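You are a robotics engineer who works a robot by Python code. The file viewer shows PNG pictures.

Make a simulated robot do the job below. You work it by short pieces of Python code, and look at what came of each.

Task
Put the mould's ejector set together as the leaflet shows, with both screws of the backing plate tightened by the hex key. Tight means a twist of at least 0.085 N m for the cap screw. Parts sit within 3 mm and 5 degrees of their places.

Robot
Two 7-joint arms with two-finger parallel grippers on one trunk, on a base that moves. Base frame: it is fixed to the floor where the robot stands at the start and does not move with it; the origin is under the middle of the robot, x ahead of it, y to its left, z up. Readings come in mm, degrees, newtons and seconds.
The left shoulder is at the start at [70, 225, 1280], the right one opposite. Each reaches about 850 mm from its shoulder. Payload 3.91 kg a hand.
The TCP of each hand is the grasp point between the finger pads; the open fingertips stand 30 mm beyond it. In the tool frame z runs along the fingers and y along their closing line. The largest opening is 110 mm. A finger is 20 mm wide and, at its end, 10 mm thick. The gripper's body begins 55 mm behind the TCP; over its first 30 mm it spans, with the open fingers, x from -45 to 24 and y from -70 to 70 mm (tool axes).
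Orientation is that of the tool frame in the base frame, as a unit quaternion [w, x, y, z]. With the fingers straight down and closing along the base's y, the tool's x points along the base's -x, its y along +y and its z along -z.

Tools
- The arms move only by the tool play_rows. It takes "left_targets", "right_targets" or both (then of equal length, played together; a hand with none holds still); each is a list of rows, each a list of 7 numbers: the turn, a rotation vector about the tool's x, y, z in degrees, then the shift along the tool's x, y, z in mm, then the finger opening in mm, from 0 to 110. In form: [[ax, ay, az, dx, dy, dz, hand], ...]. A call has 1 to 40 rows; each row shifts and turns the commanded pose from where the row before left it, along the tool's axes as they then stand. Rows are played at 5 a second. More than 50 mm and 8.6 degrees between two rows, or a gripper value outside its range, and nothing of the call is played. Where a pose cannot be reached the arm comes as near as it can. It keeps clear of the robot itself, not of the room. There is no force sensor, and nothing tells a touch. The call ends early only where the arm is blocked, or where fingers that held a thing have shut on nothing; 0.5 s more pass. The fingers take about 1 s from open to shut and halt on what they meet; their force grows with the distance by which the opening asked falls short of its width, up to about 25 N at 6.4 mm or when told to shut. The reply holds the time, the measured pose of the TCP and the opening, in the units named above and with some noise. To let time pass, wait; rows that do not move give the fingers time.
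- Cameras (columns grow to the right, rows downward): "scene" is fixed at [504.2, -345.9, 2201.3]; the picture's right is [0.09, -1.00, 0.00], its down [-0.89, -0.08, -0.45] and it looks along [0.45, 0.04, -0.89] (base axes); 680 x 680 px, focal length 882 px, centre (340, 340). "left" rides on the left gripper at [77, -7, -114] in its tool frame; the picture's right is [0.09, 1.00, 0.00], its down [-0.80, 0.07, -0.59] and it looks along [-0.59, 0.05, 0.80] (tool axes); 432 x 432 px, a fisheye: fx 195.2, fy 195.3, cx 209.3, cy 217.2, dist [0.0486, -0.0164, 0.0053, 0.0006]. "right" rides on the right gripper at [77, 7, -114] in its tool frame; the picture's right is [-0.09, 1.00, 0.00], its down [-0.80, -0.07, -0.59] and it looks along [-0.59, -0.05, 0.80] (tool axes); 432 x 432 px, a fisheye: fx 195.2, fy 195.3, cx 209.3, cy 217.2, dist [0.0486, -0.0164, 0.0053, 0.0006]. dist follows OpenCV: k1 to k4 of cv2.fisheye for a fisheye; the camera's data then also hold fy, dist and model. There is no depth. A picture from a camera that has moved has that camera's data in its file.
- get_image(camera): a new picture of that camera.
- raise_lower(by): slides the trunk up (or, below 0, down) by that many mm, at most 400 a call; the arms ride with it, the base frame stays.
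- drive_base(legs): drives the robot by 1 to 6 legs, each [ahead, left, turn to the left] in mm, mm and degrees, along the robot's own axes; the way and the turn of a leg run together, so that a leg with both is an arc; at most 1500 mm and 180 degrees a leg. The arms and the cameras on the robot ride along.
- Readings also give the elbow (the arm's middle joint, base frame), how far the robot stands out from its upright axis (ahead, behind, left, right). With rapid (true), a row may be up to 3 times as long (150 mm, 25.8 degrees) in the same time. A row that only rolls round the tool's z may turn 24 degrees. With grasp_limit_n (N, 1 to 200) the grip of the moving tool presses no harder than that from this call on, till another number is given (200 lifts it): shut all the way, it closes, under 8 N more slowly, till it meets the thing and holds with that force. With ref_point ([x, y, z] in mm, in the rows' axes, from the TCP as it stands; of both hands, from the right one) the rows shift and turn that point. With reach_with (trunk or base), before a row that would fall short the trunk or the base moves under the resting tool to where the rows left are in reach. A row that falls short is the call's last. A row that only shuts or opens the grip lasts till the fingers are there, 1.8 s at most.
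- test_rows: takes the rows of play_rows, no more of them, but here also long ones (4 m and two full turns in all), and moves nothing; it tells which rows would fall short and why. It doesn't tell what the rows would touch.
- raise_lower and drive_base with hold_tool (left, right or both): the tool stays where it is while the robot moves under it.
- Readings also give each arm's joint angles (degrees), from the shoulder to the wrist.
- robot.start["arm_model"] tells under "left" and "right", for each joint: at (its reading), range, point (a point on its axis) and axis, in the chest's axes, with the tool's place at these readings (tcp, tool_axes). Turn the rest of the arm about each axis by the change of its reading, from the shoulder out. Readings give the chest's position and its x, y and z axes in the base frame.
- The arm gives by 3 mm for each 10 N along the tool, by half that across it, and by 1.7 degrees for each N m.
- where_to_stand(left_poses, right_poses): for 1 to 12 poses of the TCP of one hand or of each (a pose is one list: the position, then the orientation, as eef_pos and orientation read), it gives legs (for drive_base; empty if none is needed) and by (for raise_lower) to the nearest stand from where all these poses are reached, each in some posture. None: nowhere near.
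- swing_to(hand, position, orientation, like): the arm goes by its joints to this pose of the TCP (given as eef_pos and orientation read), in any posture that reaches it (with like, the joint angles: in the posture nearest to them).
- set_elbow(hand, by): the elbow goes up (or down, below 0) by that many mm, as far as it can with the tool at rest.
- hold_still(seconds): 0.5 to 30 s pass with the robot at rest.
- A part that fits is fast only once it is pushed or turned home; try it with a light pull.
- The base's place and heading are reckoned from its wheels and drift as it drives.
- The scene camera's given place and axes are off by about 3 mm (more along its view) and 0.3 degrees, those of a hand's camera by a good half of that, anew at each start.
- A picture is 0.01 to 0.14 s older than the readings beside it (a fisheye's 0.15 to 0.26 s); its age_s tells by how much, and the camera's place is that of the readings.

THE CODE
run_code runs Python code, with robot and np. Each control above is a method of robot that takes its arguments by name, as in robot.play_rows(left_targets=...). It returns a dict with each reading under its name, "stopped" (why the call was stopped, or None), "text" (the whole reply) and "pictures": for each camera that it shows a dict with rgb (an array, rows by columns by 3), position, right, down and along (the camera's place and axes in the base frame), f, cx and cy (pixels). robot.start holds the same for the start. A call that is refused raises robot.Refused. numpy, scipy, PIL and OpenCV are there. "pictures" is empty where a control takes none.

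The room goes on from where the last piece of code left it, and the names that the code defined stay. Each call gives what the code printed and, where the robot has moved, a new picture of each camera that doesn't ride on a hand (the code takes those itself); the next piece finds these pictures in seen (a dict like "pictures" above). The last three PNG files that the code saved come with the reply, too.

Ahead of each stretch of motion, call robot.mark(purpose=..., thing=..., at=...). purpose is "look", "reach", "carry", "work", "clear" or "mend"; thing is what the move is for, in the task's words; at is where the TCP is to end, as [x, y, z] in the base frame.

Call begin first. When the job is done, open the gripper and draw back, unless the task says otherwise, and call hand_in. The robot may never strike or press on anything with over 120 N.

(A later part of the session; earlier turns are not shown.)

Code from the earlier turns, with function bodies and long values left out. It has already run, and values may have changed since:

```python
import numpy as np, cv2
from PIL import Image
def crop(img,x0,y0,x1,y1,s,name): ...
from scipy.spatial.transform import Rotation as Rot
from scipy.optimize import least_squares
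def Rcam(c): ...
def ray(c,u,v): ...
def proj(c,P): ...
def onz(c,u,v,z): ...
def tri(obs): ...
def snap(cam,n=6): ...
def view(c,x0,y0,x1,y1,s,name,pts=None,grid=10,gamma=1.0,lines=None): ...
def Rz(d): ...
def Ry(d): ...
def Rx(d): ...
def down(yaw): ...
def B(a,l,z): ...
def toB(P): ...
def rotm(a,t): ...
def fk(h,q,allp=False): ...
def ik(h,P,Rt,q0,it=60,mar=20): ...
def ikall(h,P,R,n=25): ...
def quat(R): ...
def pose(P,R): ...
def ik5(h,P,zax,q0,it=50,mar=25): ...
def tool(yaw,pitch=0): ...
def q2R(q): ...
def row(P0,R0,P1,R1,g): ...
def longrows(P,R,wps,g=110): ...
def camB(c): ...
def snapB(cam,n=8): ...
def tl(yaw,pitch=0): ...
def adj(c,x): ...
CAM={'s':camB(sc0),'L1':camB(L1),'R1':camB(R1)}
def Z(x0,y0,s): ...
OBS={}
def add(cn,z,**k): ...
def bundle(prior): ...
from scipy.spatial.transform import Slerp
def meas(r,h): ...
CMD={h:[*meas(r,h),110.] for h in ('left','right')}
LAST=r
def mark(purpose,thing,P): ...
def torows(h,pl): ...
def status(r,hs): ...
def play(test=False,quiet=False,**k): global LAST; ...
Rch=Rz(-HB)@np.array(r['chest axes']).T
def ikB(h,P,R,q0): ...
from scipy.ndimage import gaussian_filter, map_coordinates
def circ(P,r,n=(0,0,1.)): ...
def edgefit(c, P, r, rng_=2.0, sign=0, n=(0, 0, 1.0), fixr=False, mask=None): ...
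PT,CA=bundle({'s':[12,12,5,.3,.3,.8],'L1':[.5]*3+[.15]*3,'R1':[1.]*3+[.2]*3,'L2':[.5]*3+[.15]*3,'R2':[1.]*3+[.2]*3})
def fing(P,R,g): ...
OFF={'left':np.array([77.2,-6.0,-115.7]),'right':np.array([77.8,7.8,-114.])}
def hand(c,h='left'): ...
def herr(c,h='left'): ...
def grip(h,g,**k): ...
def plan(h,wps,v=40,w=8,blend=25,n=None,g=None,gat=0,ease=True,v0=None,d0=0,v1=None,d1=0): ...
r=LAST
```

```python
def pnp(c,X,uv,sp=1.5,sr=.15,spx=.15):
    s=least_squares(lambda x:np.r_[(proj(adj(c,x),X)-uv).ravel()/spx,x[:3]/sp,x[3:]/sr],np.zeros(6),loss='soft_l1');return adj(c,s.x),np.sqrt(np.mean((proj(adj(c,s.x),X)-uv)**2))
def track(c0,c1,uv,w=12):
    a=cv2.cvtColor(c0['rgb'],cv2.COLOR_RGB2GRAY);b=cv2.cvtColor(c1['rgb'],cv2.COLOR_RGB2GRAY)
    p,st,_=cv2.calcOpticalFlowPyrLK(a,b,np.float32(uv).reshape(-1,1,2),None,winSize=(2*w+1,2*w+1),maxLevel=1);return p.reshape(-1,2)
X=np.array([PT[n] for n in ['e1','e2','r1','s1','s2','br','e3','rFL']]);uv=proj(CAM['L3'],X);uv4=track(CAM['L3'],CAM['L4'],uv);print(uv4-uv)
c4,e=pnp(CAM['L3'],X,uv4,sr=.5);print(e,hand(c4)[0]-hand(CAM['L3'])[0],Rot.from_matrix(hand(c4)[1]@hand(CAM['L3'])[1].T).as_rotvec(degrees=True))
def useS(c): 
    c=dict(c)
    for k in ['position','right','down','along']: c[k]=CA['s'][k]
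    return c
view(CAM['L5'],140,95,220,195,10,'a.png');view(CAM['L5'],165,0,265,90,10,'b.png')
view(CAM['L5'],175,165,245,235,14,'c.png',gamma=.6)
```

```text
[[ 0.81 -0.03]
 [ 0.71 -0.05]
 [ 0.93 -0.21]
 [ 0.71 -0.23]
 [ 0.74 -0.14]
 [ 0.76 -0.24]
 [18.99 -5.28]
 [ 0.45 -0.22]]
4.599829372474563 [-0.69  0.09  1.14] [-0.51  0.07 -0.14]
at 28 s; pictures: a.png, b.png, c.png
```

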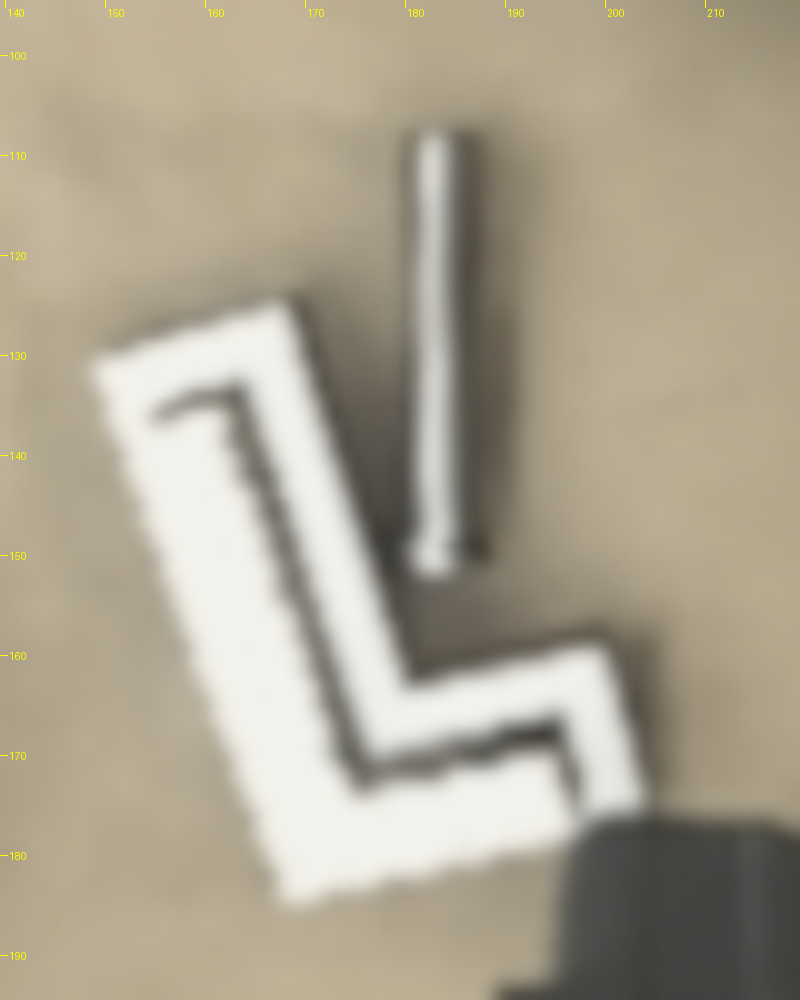

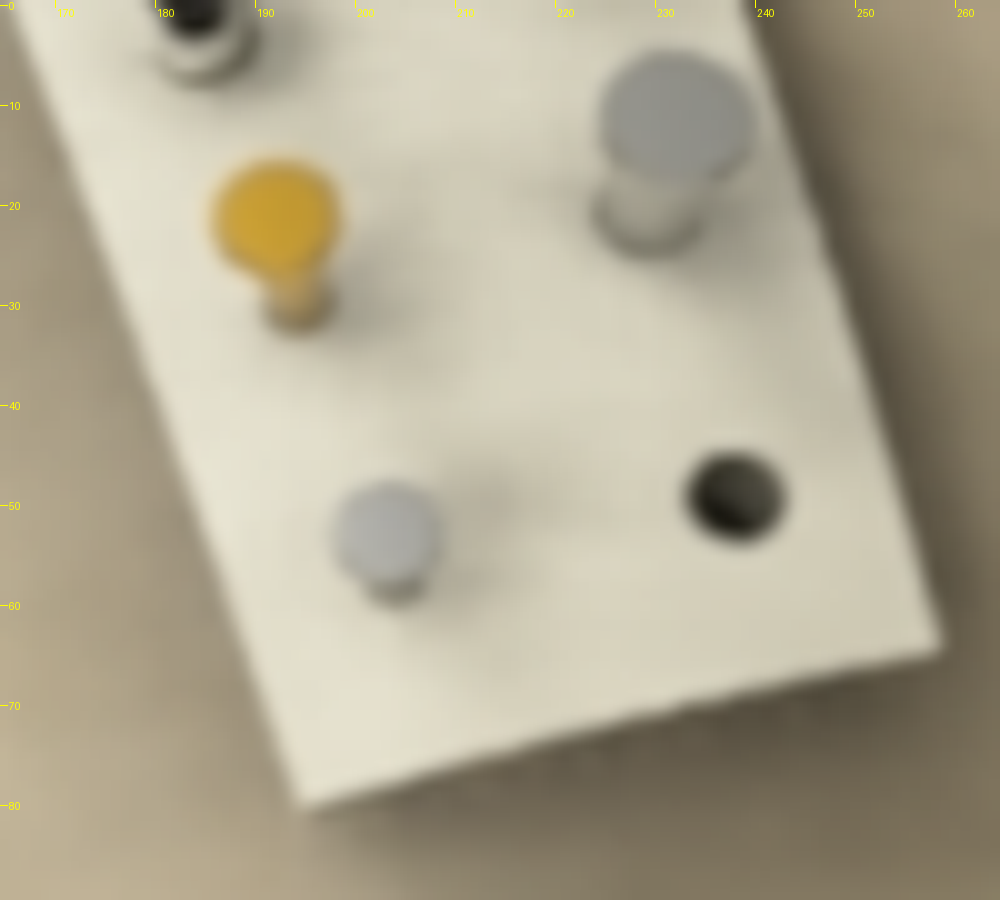

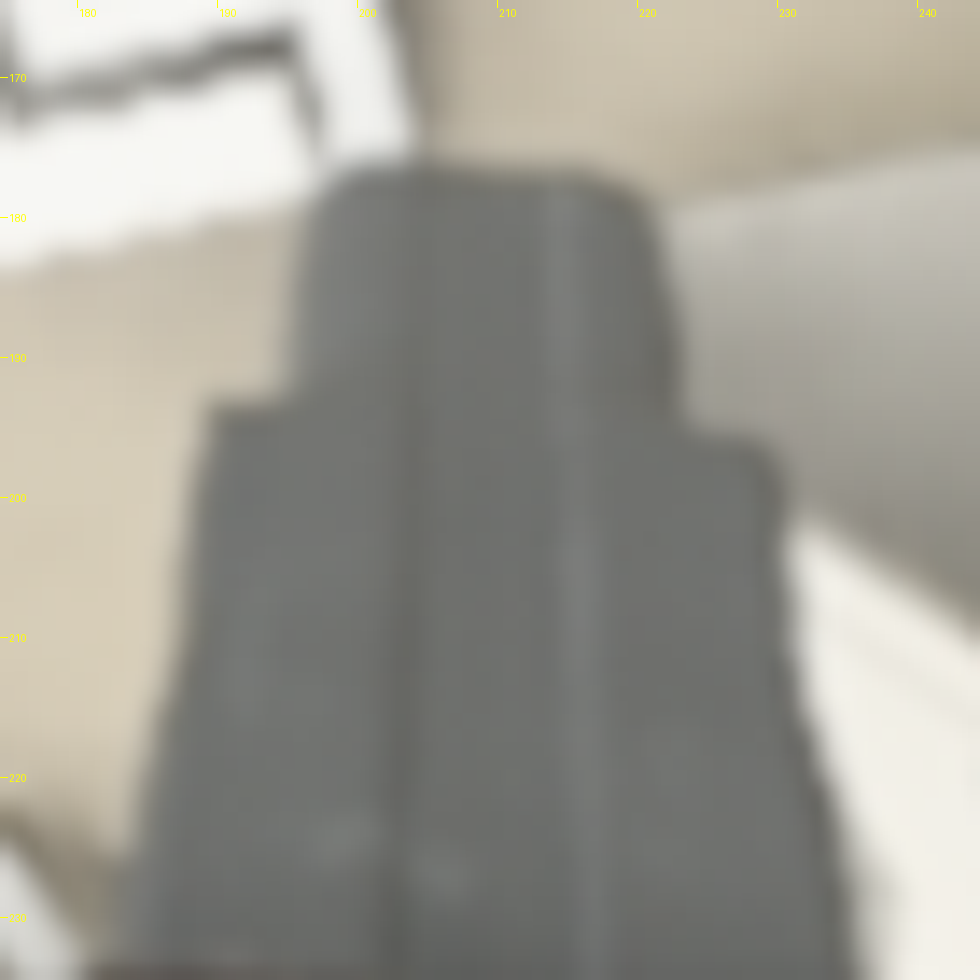

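```python
add('L5',Z(165,0,10),r1=(678,119),br=(277,218),e3=(389,532),rFR=(298,813),rBR=(944,651),hole2=(735,497))
add('s',Z(175,145,9),rBR=(1053,510))
add('L2',Z(100,0,4.5),rBR=(569,823))
add('L5',Z(140,95,10),ptip=(441,130),phead=(432,577),iA=(289,297),iB=(409,688),iC=(603,643),iD=(88,360),iE=(285,910))
add('s',Z(245,245,11),ptip=(297,192),phead=(562,462),iA=(275,348),iB=(607,545),iC=(729,404),iD=(156,490),iE=(648,797))
PT,CA=bundle({'s':[12,12,5,.3,.3,.8],'L1':[1]*3+[.15]*3,'R1':[1.5]*3+[.2]*3,'L2':[1]*3+[.15]*3,'L3':[1]*3+[.15]*3,'L5':[1]*3+[.15]*3,'R2':[1.5]*3+[.2]*3})
for n in ['e1','e2','r1','r2','br','e3','s1','s2','rFR','rBR','ptip','phead','iA','iB','iC','iD','iE','hR1','hR2']: print(n,PT[n])
print(edgefit(CA['L5'],onz(CA['L5'],*OBS['hole2']['L5'],PT['rBR'][2]),6.5))
for cn in ('L5','s'):
    t_=onz(CA[cn],*OBS['ptip'][cn],884);h_=onz(CA[cn],*OBS['phead'][cn],887);d=(t_-h_);L=np.linalg.norm(d);d/=L;nrm=np.array([-d[1],d[0],0]);print(cn,t_,h_,L,np.degrees(np.arctan2(d[1],d[0])))
    for n in ('iA','iB','iC'): print('  ',n,(PT[n]-h_)@d,(PT[n]-h_)@nrm)
print('bench z from rack corner',[ (z,onz(CA['s'],265.8,244.3,z)[:2]-PT['rFR'][:2]) for z in (876,880,884)])
```

```text
rms 0.45507974233700166
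s [ -4.79 -13.33   7.84   0.03   0.25  -1.08]
L1 [-0.08 -0.9   0.06 -0.13  0.    0.01]
R1 [-0.33  0.04 -0.2   0.07  0.03  0.05]
L2 [-0.39  0.08 -0.84  0.05  0.03  0.05]
L3 [ 1.13  0.61  0.19  0.   -0.04  0.01]
L5 [ 0.15 -0.5   0.45 -0.09 -0.03  0.11]
R2 [-0.69  2.3  -0.22 -0.01 -0.06  0.  ]
e1 [1303.2   673.96  952.5 ]
e2 [1304.81  633.85  952.17]
r1 [1306.37  593.68  952.36]
r2 [1307.87  553.62  952.09]
br [1262.05  591.97  952.48]
e3 [1263.79  551.92  952.73]
s1 [1259.1   672.18  939.52]
s2 [1260.44  632.33  939.19]
rFR [1244.23  525.87  916.11]
rBR [1329.42  528.97  914.86]
ptip [1217.27  494.05  890.11]
phead [1196.93  428.83  895.7 ]
iA [1189.33  477.34  896.07]
iB [1188.03  413.09  897.88]
iC [1219.61  412.03  897.4 ]
iD [1157.35  477.7   897.09]
iE [1155.05  381.76  898.63]
hR1 [955.27 106.1  968.46]
hR2 [1006.93  -11.34  968.19]
(array([1308.2 ,  554.14,  914.86]), np.float64(5.954807746776256), np.float64(0.050490236681851104))
L5 [1216.43  493.76  884.  ] [1194.72  426.84  887.  ] 70.4168529447987 72.02913147944032
   iA 45.94354888379978 20.69597123446819
   iB -15.5972162427643 2.125255284985007
   iC -6.851930581014123 -28.214999397934392
s [1220.09  496.67  884.  ] [1201.42  431.44  887.  ] 67.91476771254386 74.03024975913534
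   iA 40.36247593161526 24.231487748771247
   iB -21.787881545687043 7.819466873943026
   iC -14.107138191169138 -22.804858403715127
bench z from rack corner [(876, array([4.  , 4.45])), (880, array([2.07, 2.66])), (884, array([0.14, 0.87]))]
at 28 s; pictures: none, as the robot has not moved
```

```python
d=PT['ptip']-PT['phead'];d[2]=0;d/=np.linalg.norm(d);yawp=np.degrees(np.arctan2(d[1],d[0]))-180
G=PT['phead']+49*d;print(G,yawp)
mark('mend','fallen return pin on the bench',[G[0],G[1],914])
r=play(left=plan('left',[([G[0]+2.2,G[1],945],tl(yawp))],g=20,v=30))
CAM['L6']=snapB('left');herr(CAM['L6'])
view(CAM['L6'],100,0,320,240,4.5,'b.png');P,R=hand(CAM['L6'])
view(CAM['L6'],140,130,260,240,9,'a.png',pts=proj(CAM['L6'],[PT[n] for n in ('ptip','phead','iA','iB','iC','iD')]),gamma=.7)
```

```text
[1211.52  475.61  895.7 ] -107.31652679456167
left at [1214.14  474.72  944.9 ] err [ 0.42 -0.89 -0.1 ] rot [ 0.02 -0.16 -0.37] grip 20.1 q [ 40.  77. -70.  88. -60.  -9.  18.]
  t 29.7 stopped None chest z 1417.0
 hand(cam) [1212.11  474.59  944.08] minus cmd [-1.61 -1.02 -0.92] rot [ 0.06 -0.14 -0.35]
at 30 s; pictures: scene, b.png, a.png
```

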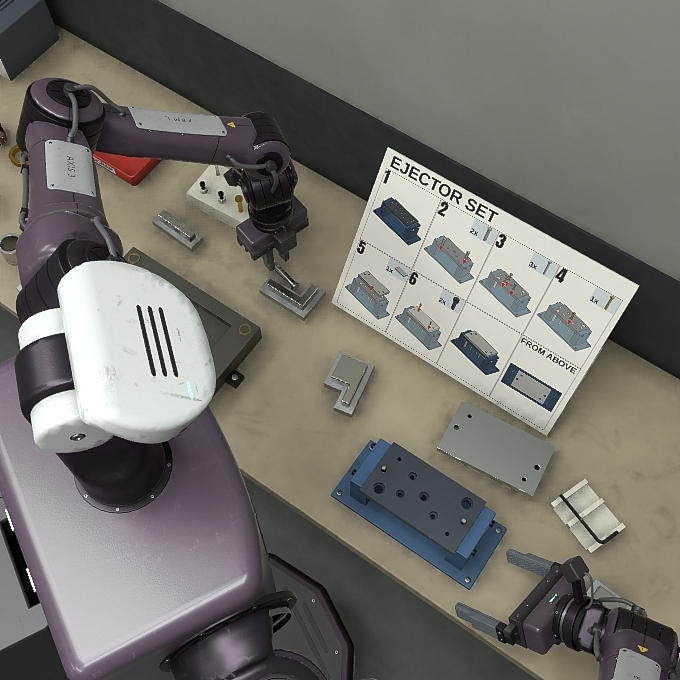

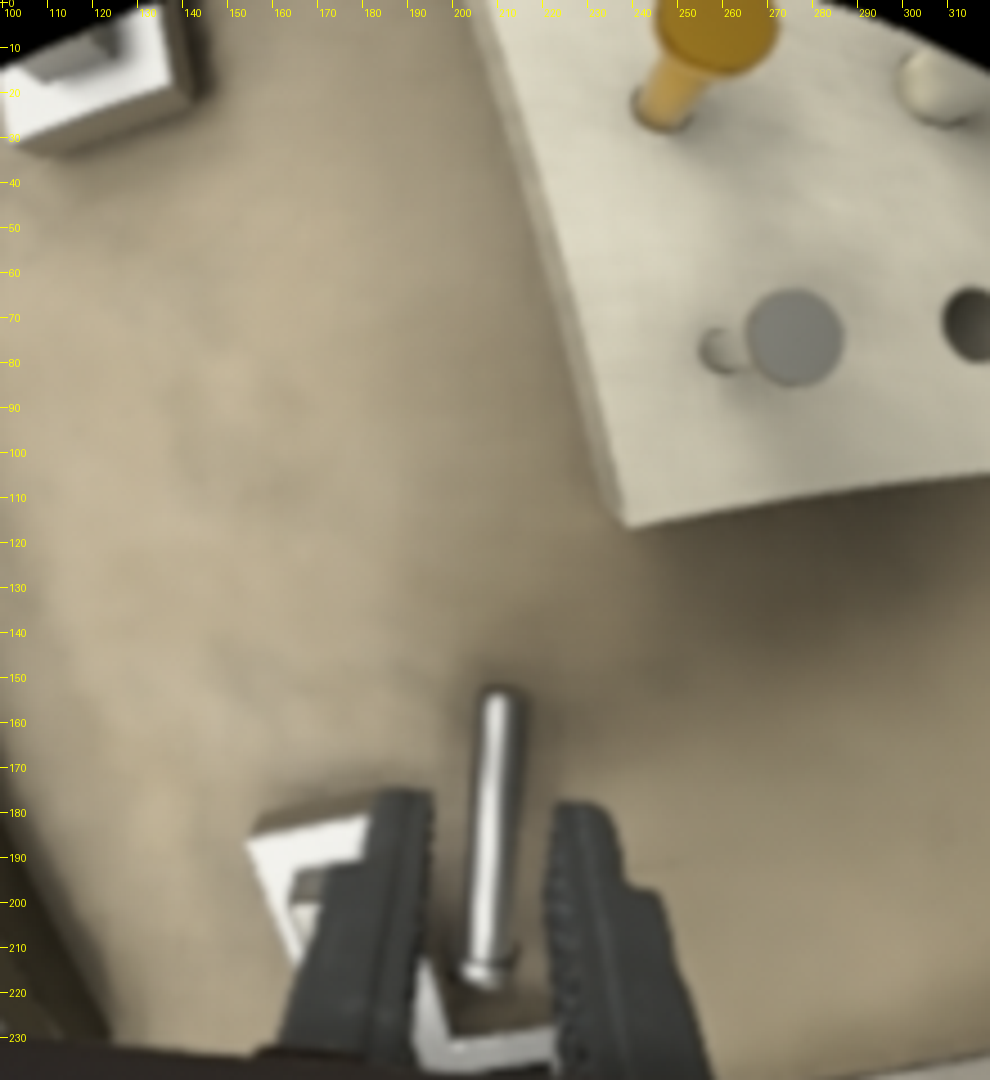

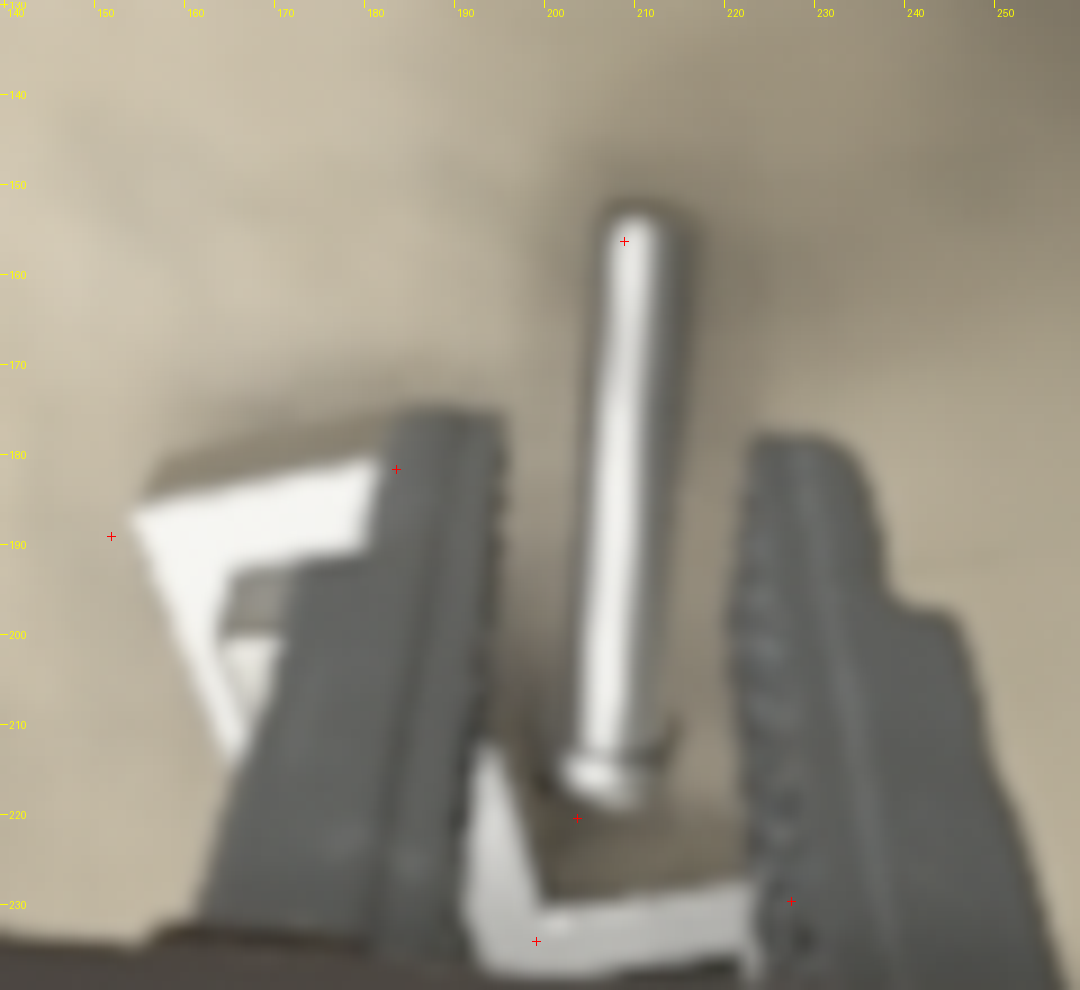

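```python
add('L6',Z(100,0,4.5),e3=(795,337),rFR=(627,528))
add('L6',Z(140,130,9),iD=(128,514),iB=(541,907))
for n in ('ptip','phead','iA','iB','iC','iD','iE'): OBS[n].pop('s',None)
Pn,rr,_=edgefit(CAM['L6'],[1308.2,554.1,915],6);print(Pn,rr);OBS['hole2']['L6']=tuple(proj(CAM['L6'],Pn))
PRI={'s':[12,12,5,.3,.3,.8],'L1':[1]*3+[.15]*3,'R1':[1.5]*3+[.2]*3,'L2':[1]*3+[.15]*3,'L3':[1]*3+[.15]*3,'L5':[1]*3+[.15]*3,'L6':[1]*3+[.15]*3,'R2':[1.5]*3+[.2]*3}
PT,CA=bundle(PRI)
for n in ['e3','r2','rFR','hole2','iB','iD']: print(n,PT[n])
c=CA['L6'];P,R=hand(c);print('hand',P)
def zalong(c,uv,xy):
    d=ray(c,*uv);t=(np.array(xy)-c['position'][:2])@d[:2]/(d[:2]@d[:2]);return c['position']+t*d
print('insert foot',zalong(c,Z(140,130,9)(163,458),PT['iD'][:2]))
def ortho(c,a0,a1,l0,l1,z,res=1.):
    A,L=np.meshgrid(np.arange(a1,a0,-res),np.arange(l1,l0,-res),indexing='ij');uv=proj(c,np.stack([A,L,0*A+z],-1)).astype(np.float32)
    return cv2.remap(c['img'],uv[...,0],uv[...,1],cv2.INTER_CUBIC)
for z in range(872,892,2):
    o=[ortho(CA[k],1140,1225,505,600,z).mean(2) for k in ('L5','L6')];o=[gaussian_filter(x,1.5)-gaussian_filter(x,6) for x in o];print(z,round(np.corrcoef(o[0].ravel(),o[1].ravel())[0,1],3),end='; ')
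z9=Z(140,130,9)
for z in (884,887):
    print();print([R.T@(onz(c,*z9(*p),z+dz)-P) for p,dz in [((592,250),0),((698,255),0),((575,715),2),((668,718),2),((645,215),0),((600,790),3)]])
print('iA',R.T@(onz(CA['L5'],*OBS['iA']['L5'],PT['iD'][2])-P),'iB',R.T@(PT['iB']-P))
```

```text
[1310.14  554.91  915.  ] 6.295492115912535
rms 0.45231696349303996
s [ -5.49 -15.2    7.32   0.07   0.18  -1.01]
L1 [ 0.08 -0.7  -0.06 -0.08 -0.02  0.02]
R1 [ 0.1  -0.27  0.    0.05 -0.03  0.07]
L2 [-0.16  0.36 -1.08  0.1   0.01  0.04]
L3 [ 1.42  0.99  0.08  0.01 -0.05  0.01]
L5 [ 0.23 -0.19 -0.13 -0.03 -0.03 -0.06]
L6 [-1.82 -0.8   1.03 -0.04  0.06  0.  ]
R2 [-0.24  1.92 -0.1  -0.03 -0.11  0.02]
e3 [1264.05  552.35  952.43]
r2 [1308.18  554.01  951.89]
rFR [1244.62  526.55  916.05]
hole2 [1307.64  554.03  916.96]
iB [1186.61  412.82  893.31]
iD [1158.19  478.97  898.56]
hand [1210.18  473.71  945.17]
insert foot [1158.71  478.46  884.19]
872 0.84; 874 0.852; 876 0.861; 878 0.869; 880 0.873; 882 0.874; 884 0.871; 886 0.866; 888 0.857; 890 0.844; 
[array([16.36, -4.15, 61.18]), array([16.79,  6.93, 61.2 ]), array([-41.  ,  -1.71,  59.14]), array([-40.47,   9.46,  59.15]), array([20.67,  1.  , 61.19]), array([-51.16,   2.12,  58.14])]

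[array([17.39, -4.18, 58.18]), array([17.81,  6.71, 58.2 ]), array([-38.97,  -1.78,  56.14]), array([-38.45,   9.2 ,  56.15]), array([21.63,  0.88, 58.19]), array([-48.95,   1.98,  55.14])]
iA [ -1.68 -20.53  46.59] iB [-65.21  -4.04  51.8 ]
at 30 s; pictures: none, as the robot has not moved
```

```python
def rel(h,d=(0,0,0),a=(0,0,0)): return (CMD[h][0]+CMD[h][1]@np.array(d,float),CMD[h][1]@Rot.from_rotvec(a,degrees=True).as_matrix())
r=play(left=plan('left',[rel('left',(1,2.5,10),(0,0,-2.5)),rel('left',(1,2.5,31.5),(0,0,-2.5))],g=16.8,v=7,blend=5))
CAM['L7']=snapB('left');herr(CAM['L7'])
r=grip('left',0,grasp_limit_n=200)
CAM['L8']=snapB('left')
if 7<r['left_grip_width']<13:
    r=play(left=plan('left',[rel('left',(0,0,-22))],v=7))
CAM['L9']=snapB('left')
def multi(cs,box,s,name,**k):
    ims=[]
    for c in cs: view(c,*box,s,'/tmp/t.png',**k);ims.append(np.array(Image.open('/tmp/t.png')))
    Image.fromarray(np.hstack(ims)).save(name)
multi([CAM[k] for k in ('L7','L8','L9')],(175,150,245,245),7,'a.png',gamma=.7)
```

```text
left at [1216.18  475.18  914.1 ] err [-0.22 -0.64  0.6 ] rot [-0.09  0.07 -0.04] grip 16.9 q [ 38.  73. -71.  82. -57.  -9.  18.]
  t 31.4 stopped None chest z 1415.6
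 hand(cam) [1212.91  475.23  915.42] minus cmd [-3.5  -0.59  1.92] rot [ 0.01  0.16 -0.11]
left at [1215.84  474.76  913.9 ] err [-0.56 -1.06  0.4 ] rot [-0.02  0.16 -0.04] grip 10.6 q [ 38.  73. -71.  82. -57.  -9.  18.]
  t 32.2 stopped None chest z 1415.6
left at [1214.99  474.04  934.5 ] err [-1.42 -1.77 -1.  ] rot [-0.02  0.16 -0.04] grip 10.6 q [ 39.  75. -70.  86. -60.  -9.  19.]
  t 33.5 stopped None chest z 1415.6
at 34 s; pictures: scene, t.png, a.png
```

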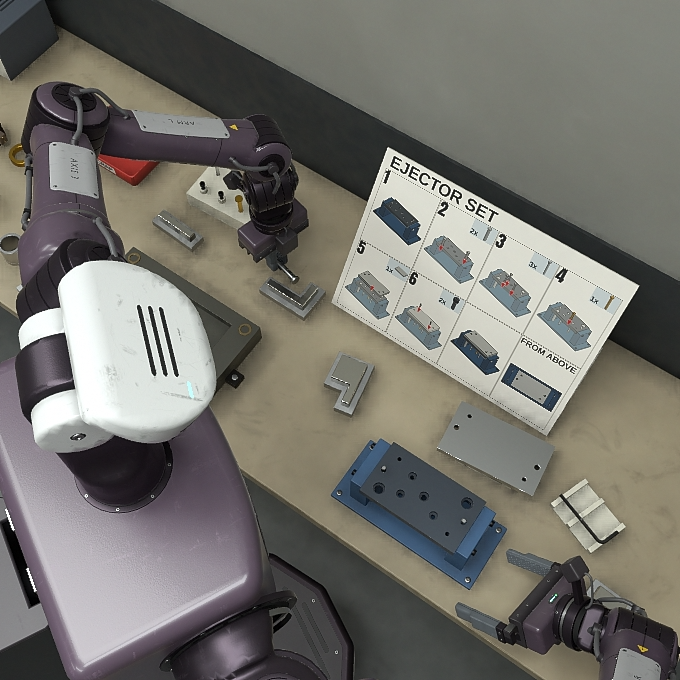

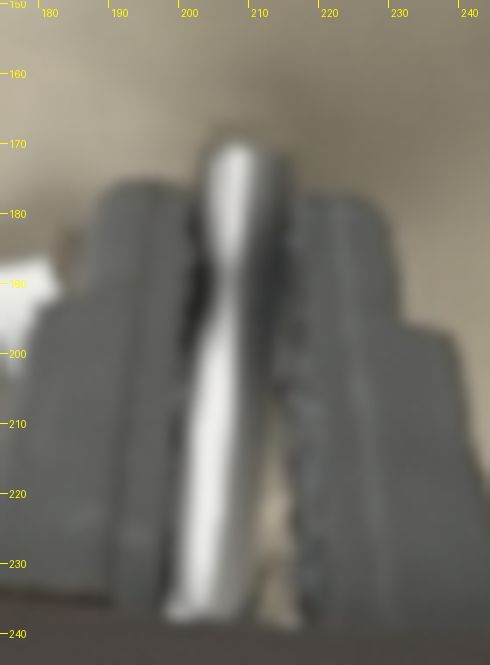

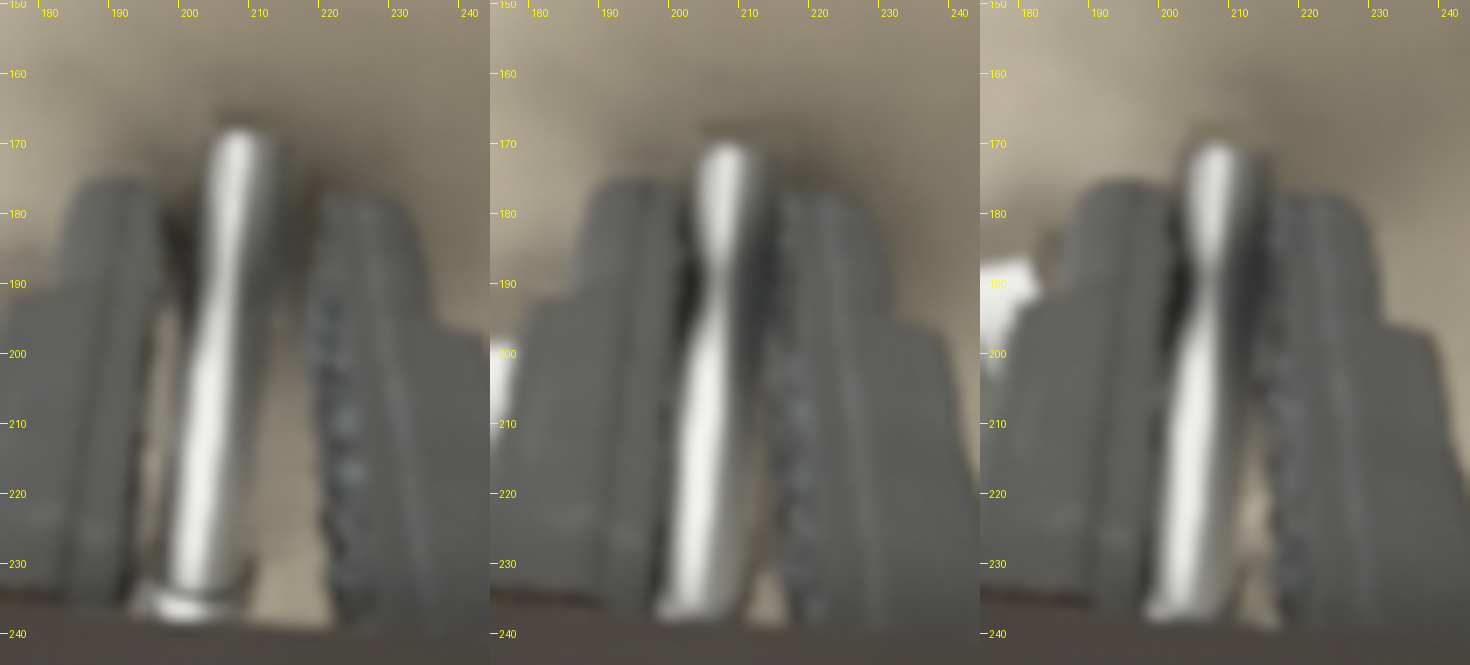

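```python
def multi(cs,box,s,name,**k):
    import io
    ims=[]
    for c in cs: view(c,*box,s,'/tmp/t.bmp',**k);ims.append(np.array(Image.open('/tmp/t.bmp')))
    Image.fromarray(np.hstack(ims)).save(name)
HO=np.array([1085,20,1045.])
pl=plan('left',[([1200,440,985],tl(-103,8)),(HO+[0,23,0],tl(-90,90))],v=25,w=5,blend=30,v0=10)
pr=plan('right',[([975,-125,1050],tl(-120,-38)),(HO+[0,0,50+30+30],tl(-170))],v=25,w=6,blend=50,n=len(pl))
print(len(pl),len(pr));print(play(test=True,left=pl,right=pr))
Cc=toB(r['chest position'])
for h,p in (('left',pl),('right',pr)):
    q=r[h+'_joint angles']
    for P,R,_ in p[2::4]+p[-1:]:
        q,e,m=ikB(h,P,R,q);pts=(Cc+fk(h,q,True)[2]@Rch.T).round();print(h,P.round(),q.round(),round(e,1),round(m),'elbow',pts[3],'wrist',pts[4])
```

```text
22 22
every row is in reach
left [1206.  452.  967.] [ 40.  79. -67.  92. -61.  -5.  23.] 0.0 23 elbow [1014.  638. 1361.] wrist [1215.  482. 1230.]
left [1179.  366.  996.] [ 37.  81. -65. 101. -50.   7.  32.] 0.0 34 elbow [1006.  645. 1369.] wrist [1186.  464. 1242.]
left [1152.  274. 1010.] [ 32.  79. -65. 106. -32.  14.  39.] 0.0 38 elbow [1007.  641. 1354.] wrist [1154.  441. 1213.]
left [1125.  181. 1024.] [ 26.  70. -66. 105. -14.  18.  42.] 0.0 39 elbow [1011.  622. 1311.] wrist [1121.  404. 1164.]
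left [1098.   89. 1038.] [ 22.  55. -66.  99.   1.  23.  41.] 0.0 45 elbow [1007.  577. 1244.] wrist [1084.  341. 1102.]
left [1085.   43. 1045.] [ 20.  45. -66.  93.   7.  27.  39.] 0.0 51 elbow [ 997.  542. 1207.] wrist [1063.  300. 1071.]
right [ 950. -117.  993.] [  84.   49. -127.   85.  -29.   44. -140.] 0.0 20 elbow [ 691. -275. 1382.] wrist [ 903. -260. 1192.]
right [ 979. -114. 1048.] [  92.   55. -122.  100.  -35.   24. -125.] 0.0 25 elbow [ 663. -283. 1414.] wrist [ 903. -229. 1268.]
right [1011.  -78. 1084.] [  97.   49. -117.  108.  -43.    8. -103.] 0.0 30 elbow [ 696. -275. 1433.] wrist [ 933. -160. 1323.]
right [1040.  -39. 1112.] [ 100.   34. -112.  105.  -56.    5.  -77.] 0.0 28 elbow [ 764. -243. 1454.] wrist [ 985.  -85. 1367.]
right [1070.    0. 1141.] [ 107.   16. -114.   95.  -64.   14.  -56.] 0.0 20 elbow [ 830. -177. 1494.] wrist [1037.   -3. 1402.]
right [1085.   20. 1155.] [ 112.    5. -119.   88.  -64.   23.  -46.] 0.0 20 elbow [ 855. -129. 1521.] wrist [1061.   37. 1414.]
at 34 s; pictures: scene
```

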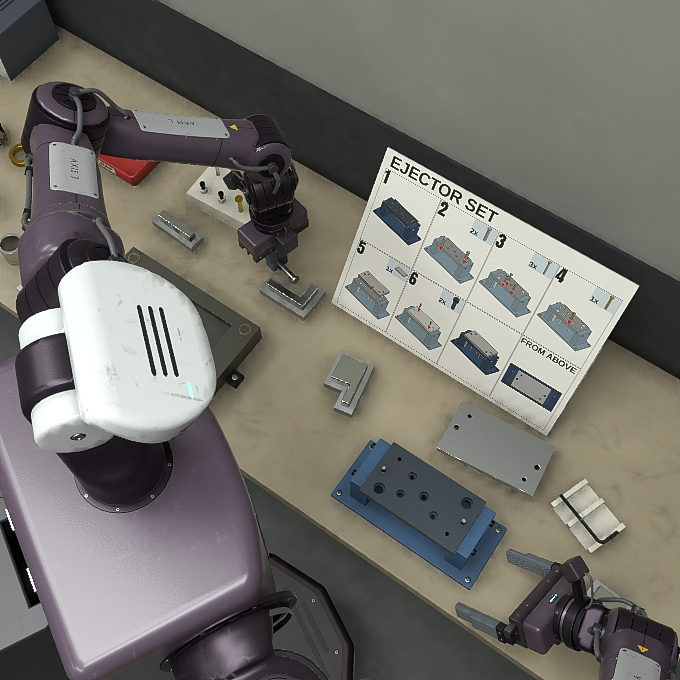

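```python
pr=plan('right',[([975,-125,1050],tl(-120,-38)),(HO+[0,0,50+30+30],tl(-170))],v=25,w=6,blend=50,n=len(pl),g=36,gat=.3)
mark('mend','return pin turned head-up and passed to the right hand',HO)
r=play(left=pl,right=pr)
CAM['L10']=snapB('left');CAM['R10']=snapB('right');herr(CAM['L10']);herr(CAM['R10'],'right')
view(CAM['R10'],60,20,400,260,3.5,'b.png',grid=20);multi([CAM['L9'],CAM['L10'],CAM['R10']],(165,140,255,245),5.5,'a.png',gamma=.7)
```

```text
left at [1084.49   42.66 1044.9 ] err [-0.51 -0.34 -0.1 ] rot [ 0.07 -0.04  0.14] grip 10.6 q [ 20.  46. -66.  94.   8.  27.  40.]
right at [1084.27   20.71 1156.1 ] err [-0.73  0.71  1.1 ] rot [0.32 0.12 0.05] grip 35.4 q [ 107.    8. -111.   87.  -72.   18.  -50.]
  t 38.9 stopped None chest z 1415.1
 hand(cam) [1082.38   41.35 1046.35] minus cmd [-2.62 -1.65  1.35] rot [-0.02 -0.04 -0.11]
 hand(cam) [1082.81   22.05 1157.02] minus cmd [-2.19  2.05  2.02] rot [0.43 0.12 0.32]
at 39 s; pictures: scene, b.png, a.png
```

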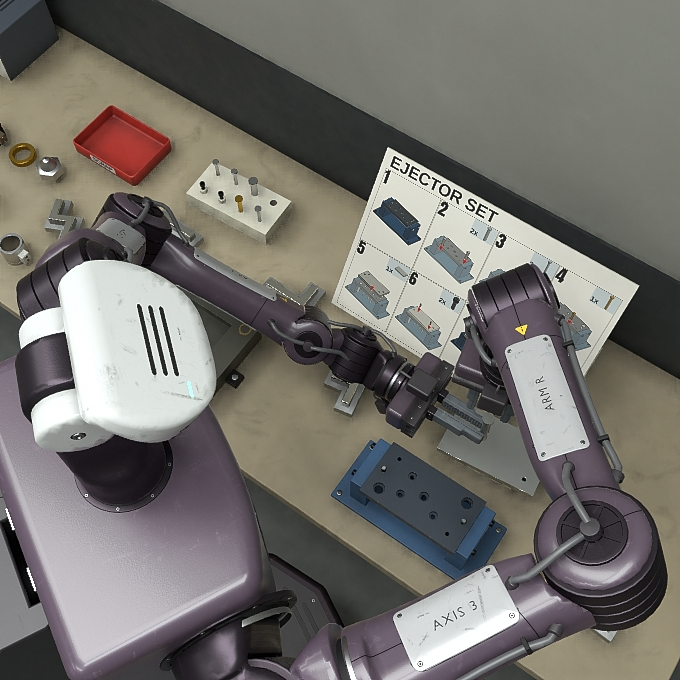

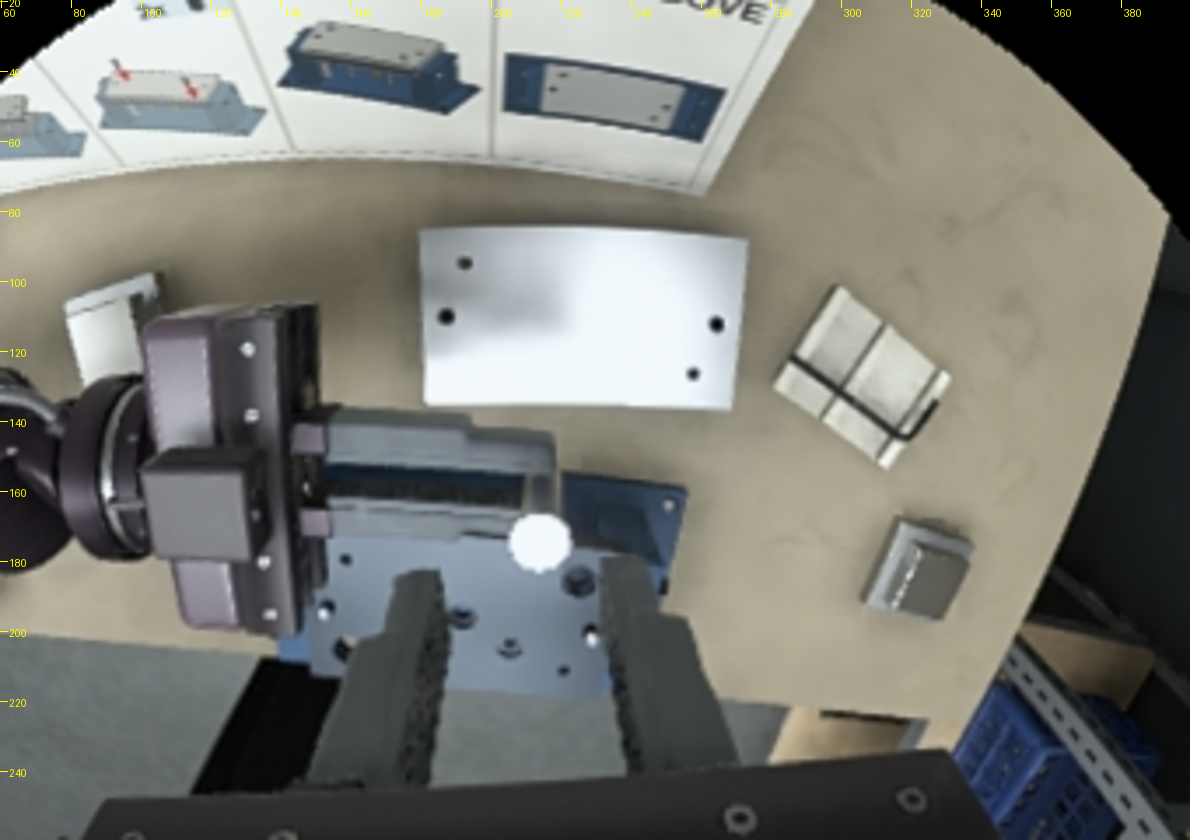

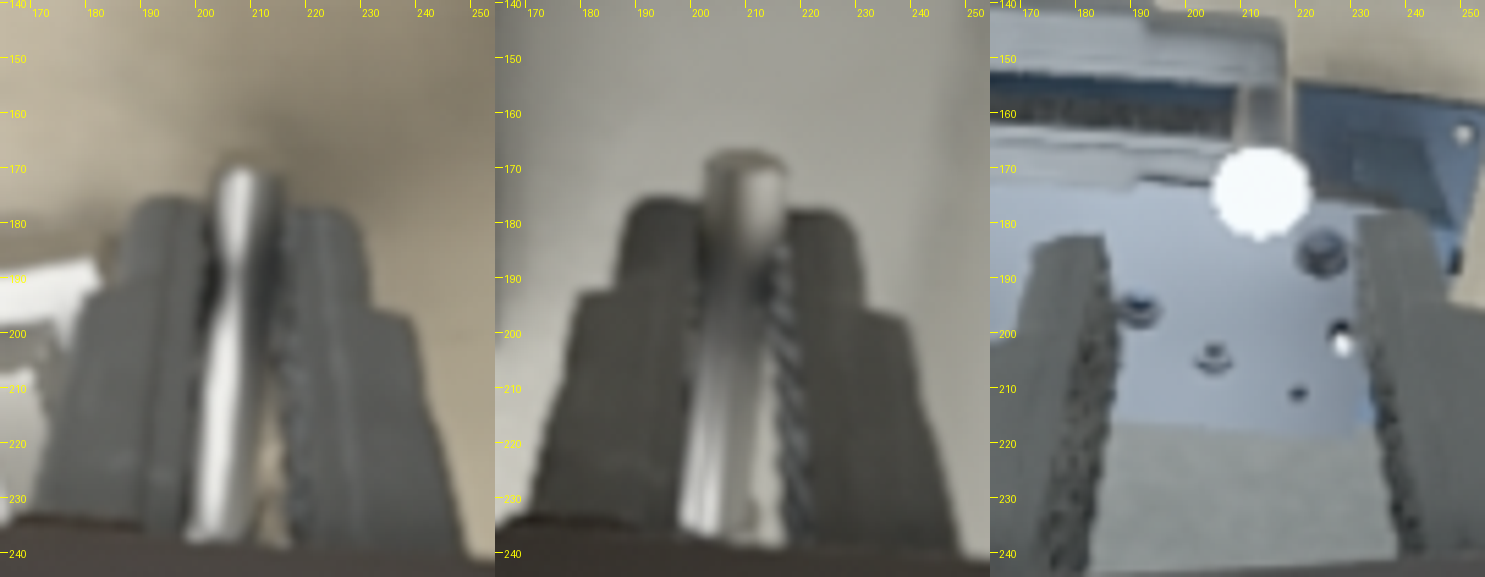

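```python
c=CAM['R10'];P,R=hand(c,'right');d=R.T@ray(c,207.75,180.4);o=np.array([10,0,30])-d*(144/d[2]);print('off',o);OFF['right']=o
c5=CAM['L5'];P,R=hand(c5);d=R.T@ray(c5,209.0,176.7);print('off L',np.array([10,0,30])-d*(145.7/d[2]))
herr(c,'right');P,R=hand(c,'right')
for z in (1092,1096,1100):
    Ph,rr,e=edgefit(c,onz(c,213.7,174.5,z),8.5);print(z,Ph,rr,e,R.T@(Ph-P))
view(c,190,135,240,190,18,'a.png',gamma=1.3)
print([onz(c,u,v,1056) for u,v in [(209.5,155),(218.5,155),(218,143),(218.5,154)]])
view(CAM['R10'],270,90,340,165,14,'b.png')
```

```text
off [  78.77    7.61 -114.  ]
off L [  76.48   -5.85 -115.7 ]
 hand(cam) [1081.89   21.68 1157.02] minus cmd [-3.11  1.68  2.02] rot [0.43 0.12 0.32]
1092 [1081.81   17.26 1092.  ] 8.89195344150543 0.09507069483876192 [-0.82  4.84 64.99]
1096 [1083.59   17.5  1096.  ] 8.700047881815621 0.1066113839362141 [ 0.97  4.89 60.99]
1100 [1085.36   17.73 1100.  ] 8.500403389966296 0.10128919500522279 [ 2.74  4.96 56.98]
[array([1089.82,   22.66, 1056.  ]), array([1090.82,   12.49, 1056.  ]), array([1104.83,   14.6 , 1056.  ]), array([1092.01,   12.63, 1056.  ])]
at 39 s; pictures: a.png, b.png
```

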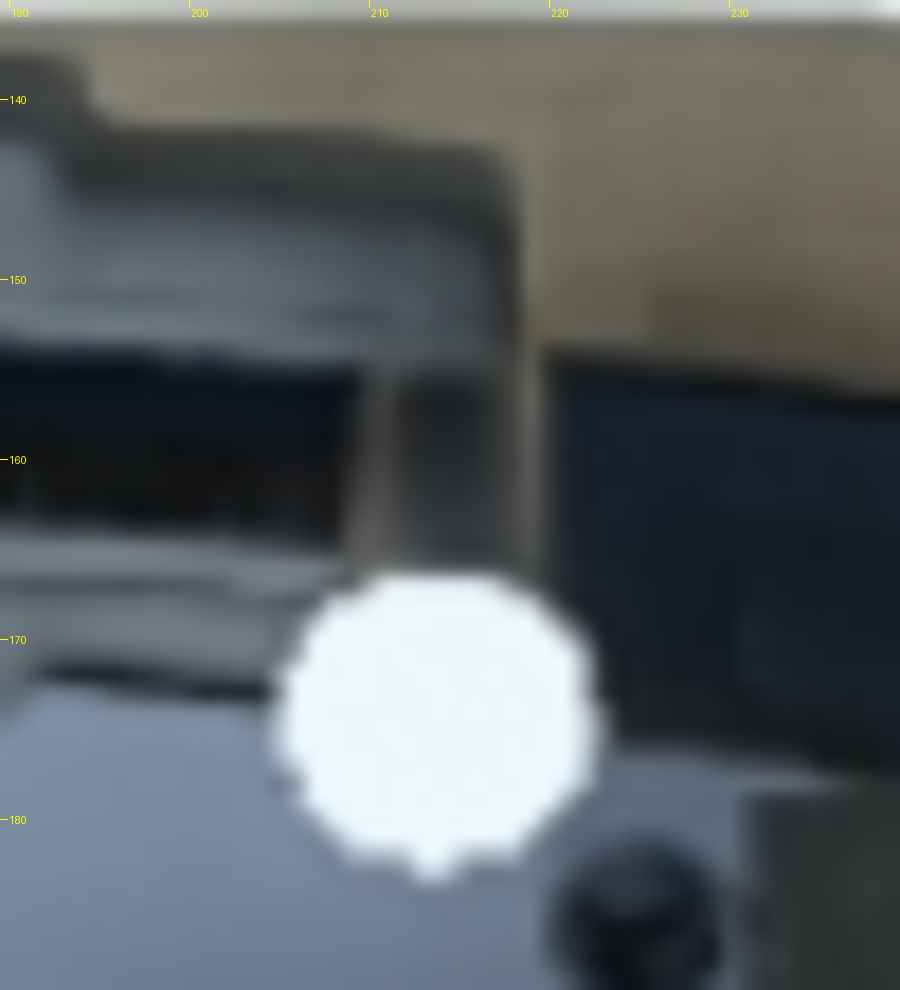

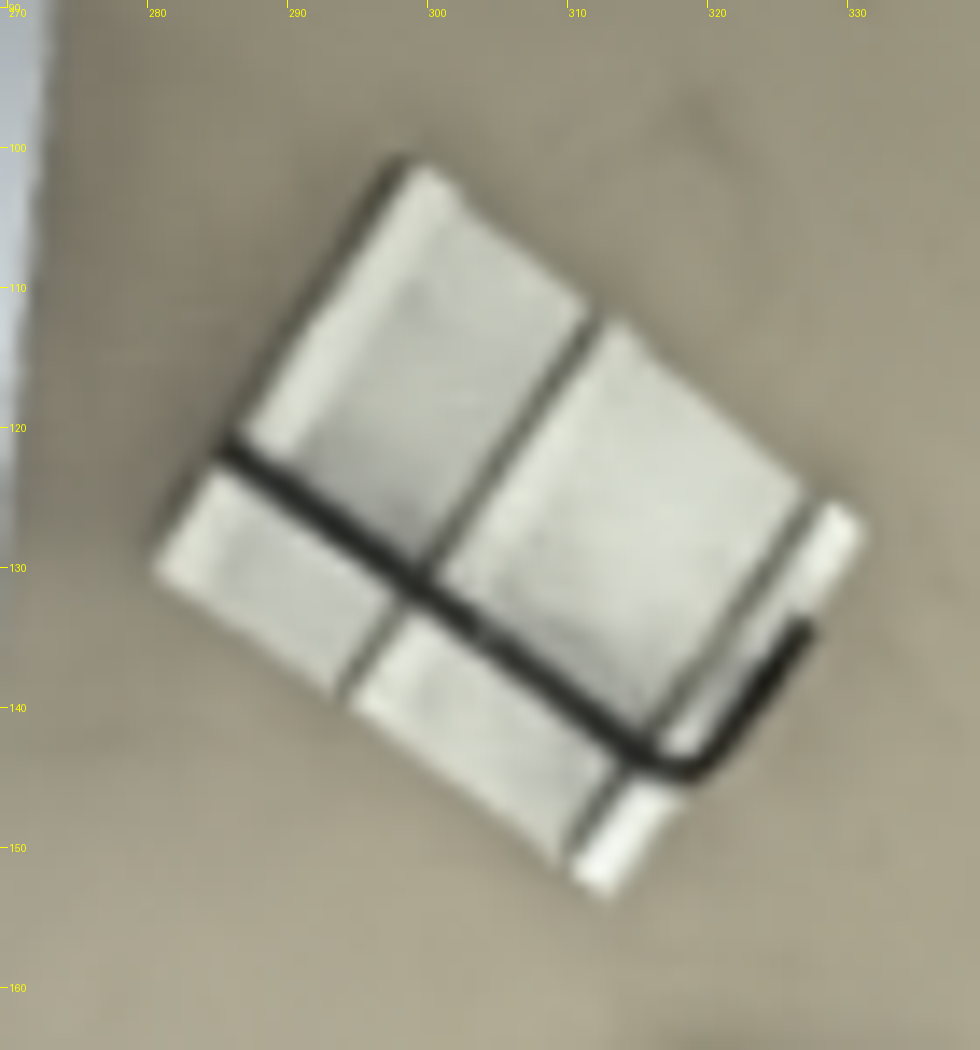

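```python
OFF['left']=np.array([76.5,-5.9,-115.7])
r=play(right=plan('right',[rel('right',(1.1,4.9,22)),rel('right',(1.1,4.9,48.5))],v=12,blend=10))
CAM['R11']=c=snapB('right');herr(c,'right');P,R=hand(c,'right')
Ph,rr,e=edgefit(c,P+R@[0,0,12],8.5);print(R.T@(Ph-P),rr,e)
view(c,165,140,255,245,8,'a.png',pts=proj(c,[P+R@[0,0,12]]+fing(P,R,38)))
```

```text
right at [1084.33   16.14 1106.6 ] err [-2.61  0.78  0.1 ] rot [0.32 0.12 0.16] grip 35.4 q [ 102.    7. -114.   84.  -68.   14.  -51.]
  t 40.6 stopped None chest z 1415.1
 hand(cam) [1082.51   15.72 1108.52] minus cmd [-4.42  0.35  2.02] rot [0.3  0.18 0.27]
[ 0.97 -1.52 12.01] 8.26187539294146 0.07959204145831757
at 41 s; pictures: scene, a.png
```

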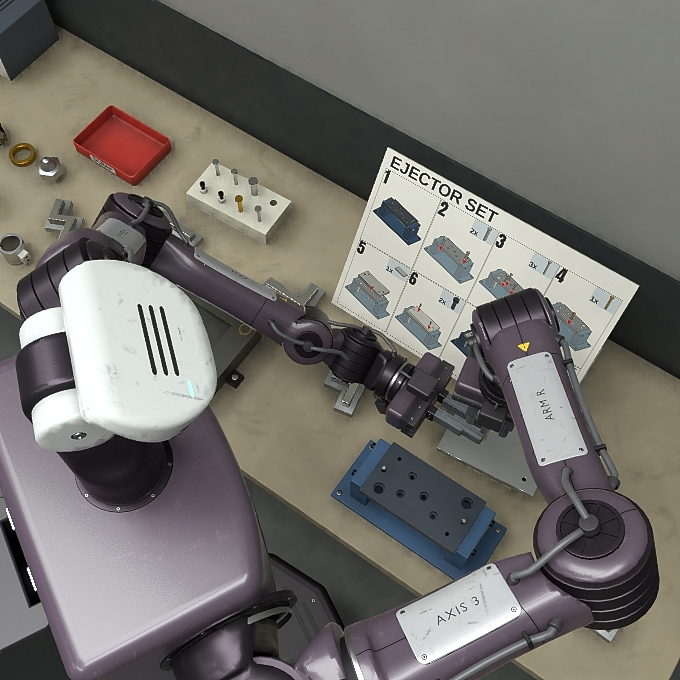

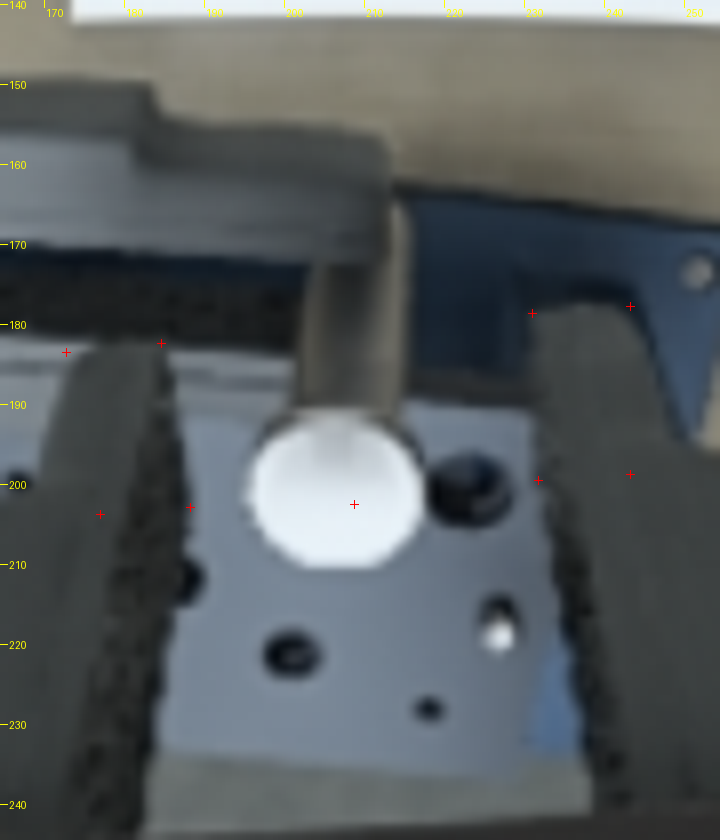

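```python
P1,R1_=rel('right',(0.5,-1.4,0))
r=play(right=[(P1,R1_,36),(P1,R1_,0),(P1,R1_,0),(P1,R1_,0),(P1,R1_,0)],grasp_limit_n=200)
CAM['R12']=snapB('right')
if 13<r['right_grip_width']<18:
    r=grip('left',26);print(r['right_grip_width'])
CAM['R13']=snapB('right');CAM['L13']=snapB('left')
multi([CAM['R12'],CAM['R13'],CAM['L13']],(175,145,245,235),7,'a.png',gamma=.8)
```

```text
right at [1085.87   16.67 1107.9 ] err [-1.31 -0.16  1.4 ] rot [0.43 0.15 0.05] grip 15.8 q [ 102.    6. -114.   84.  -68.   14.  -51.]
  t 42.4 stopped None chest z 1415.1
left at [1084.74   43.03 1045.2 ] err [-0.26  0.03  0.2 ] rot [-0.02  0.29  0.02] grip 25.9 q [ 20.  46. -66.  94.   8.  27.  40.]
  t 43.2 stopped None chest z 1415.1
15.8
at 43 s; pictures: scene, a.png
```

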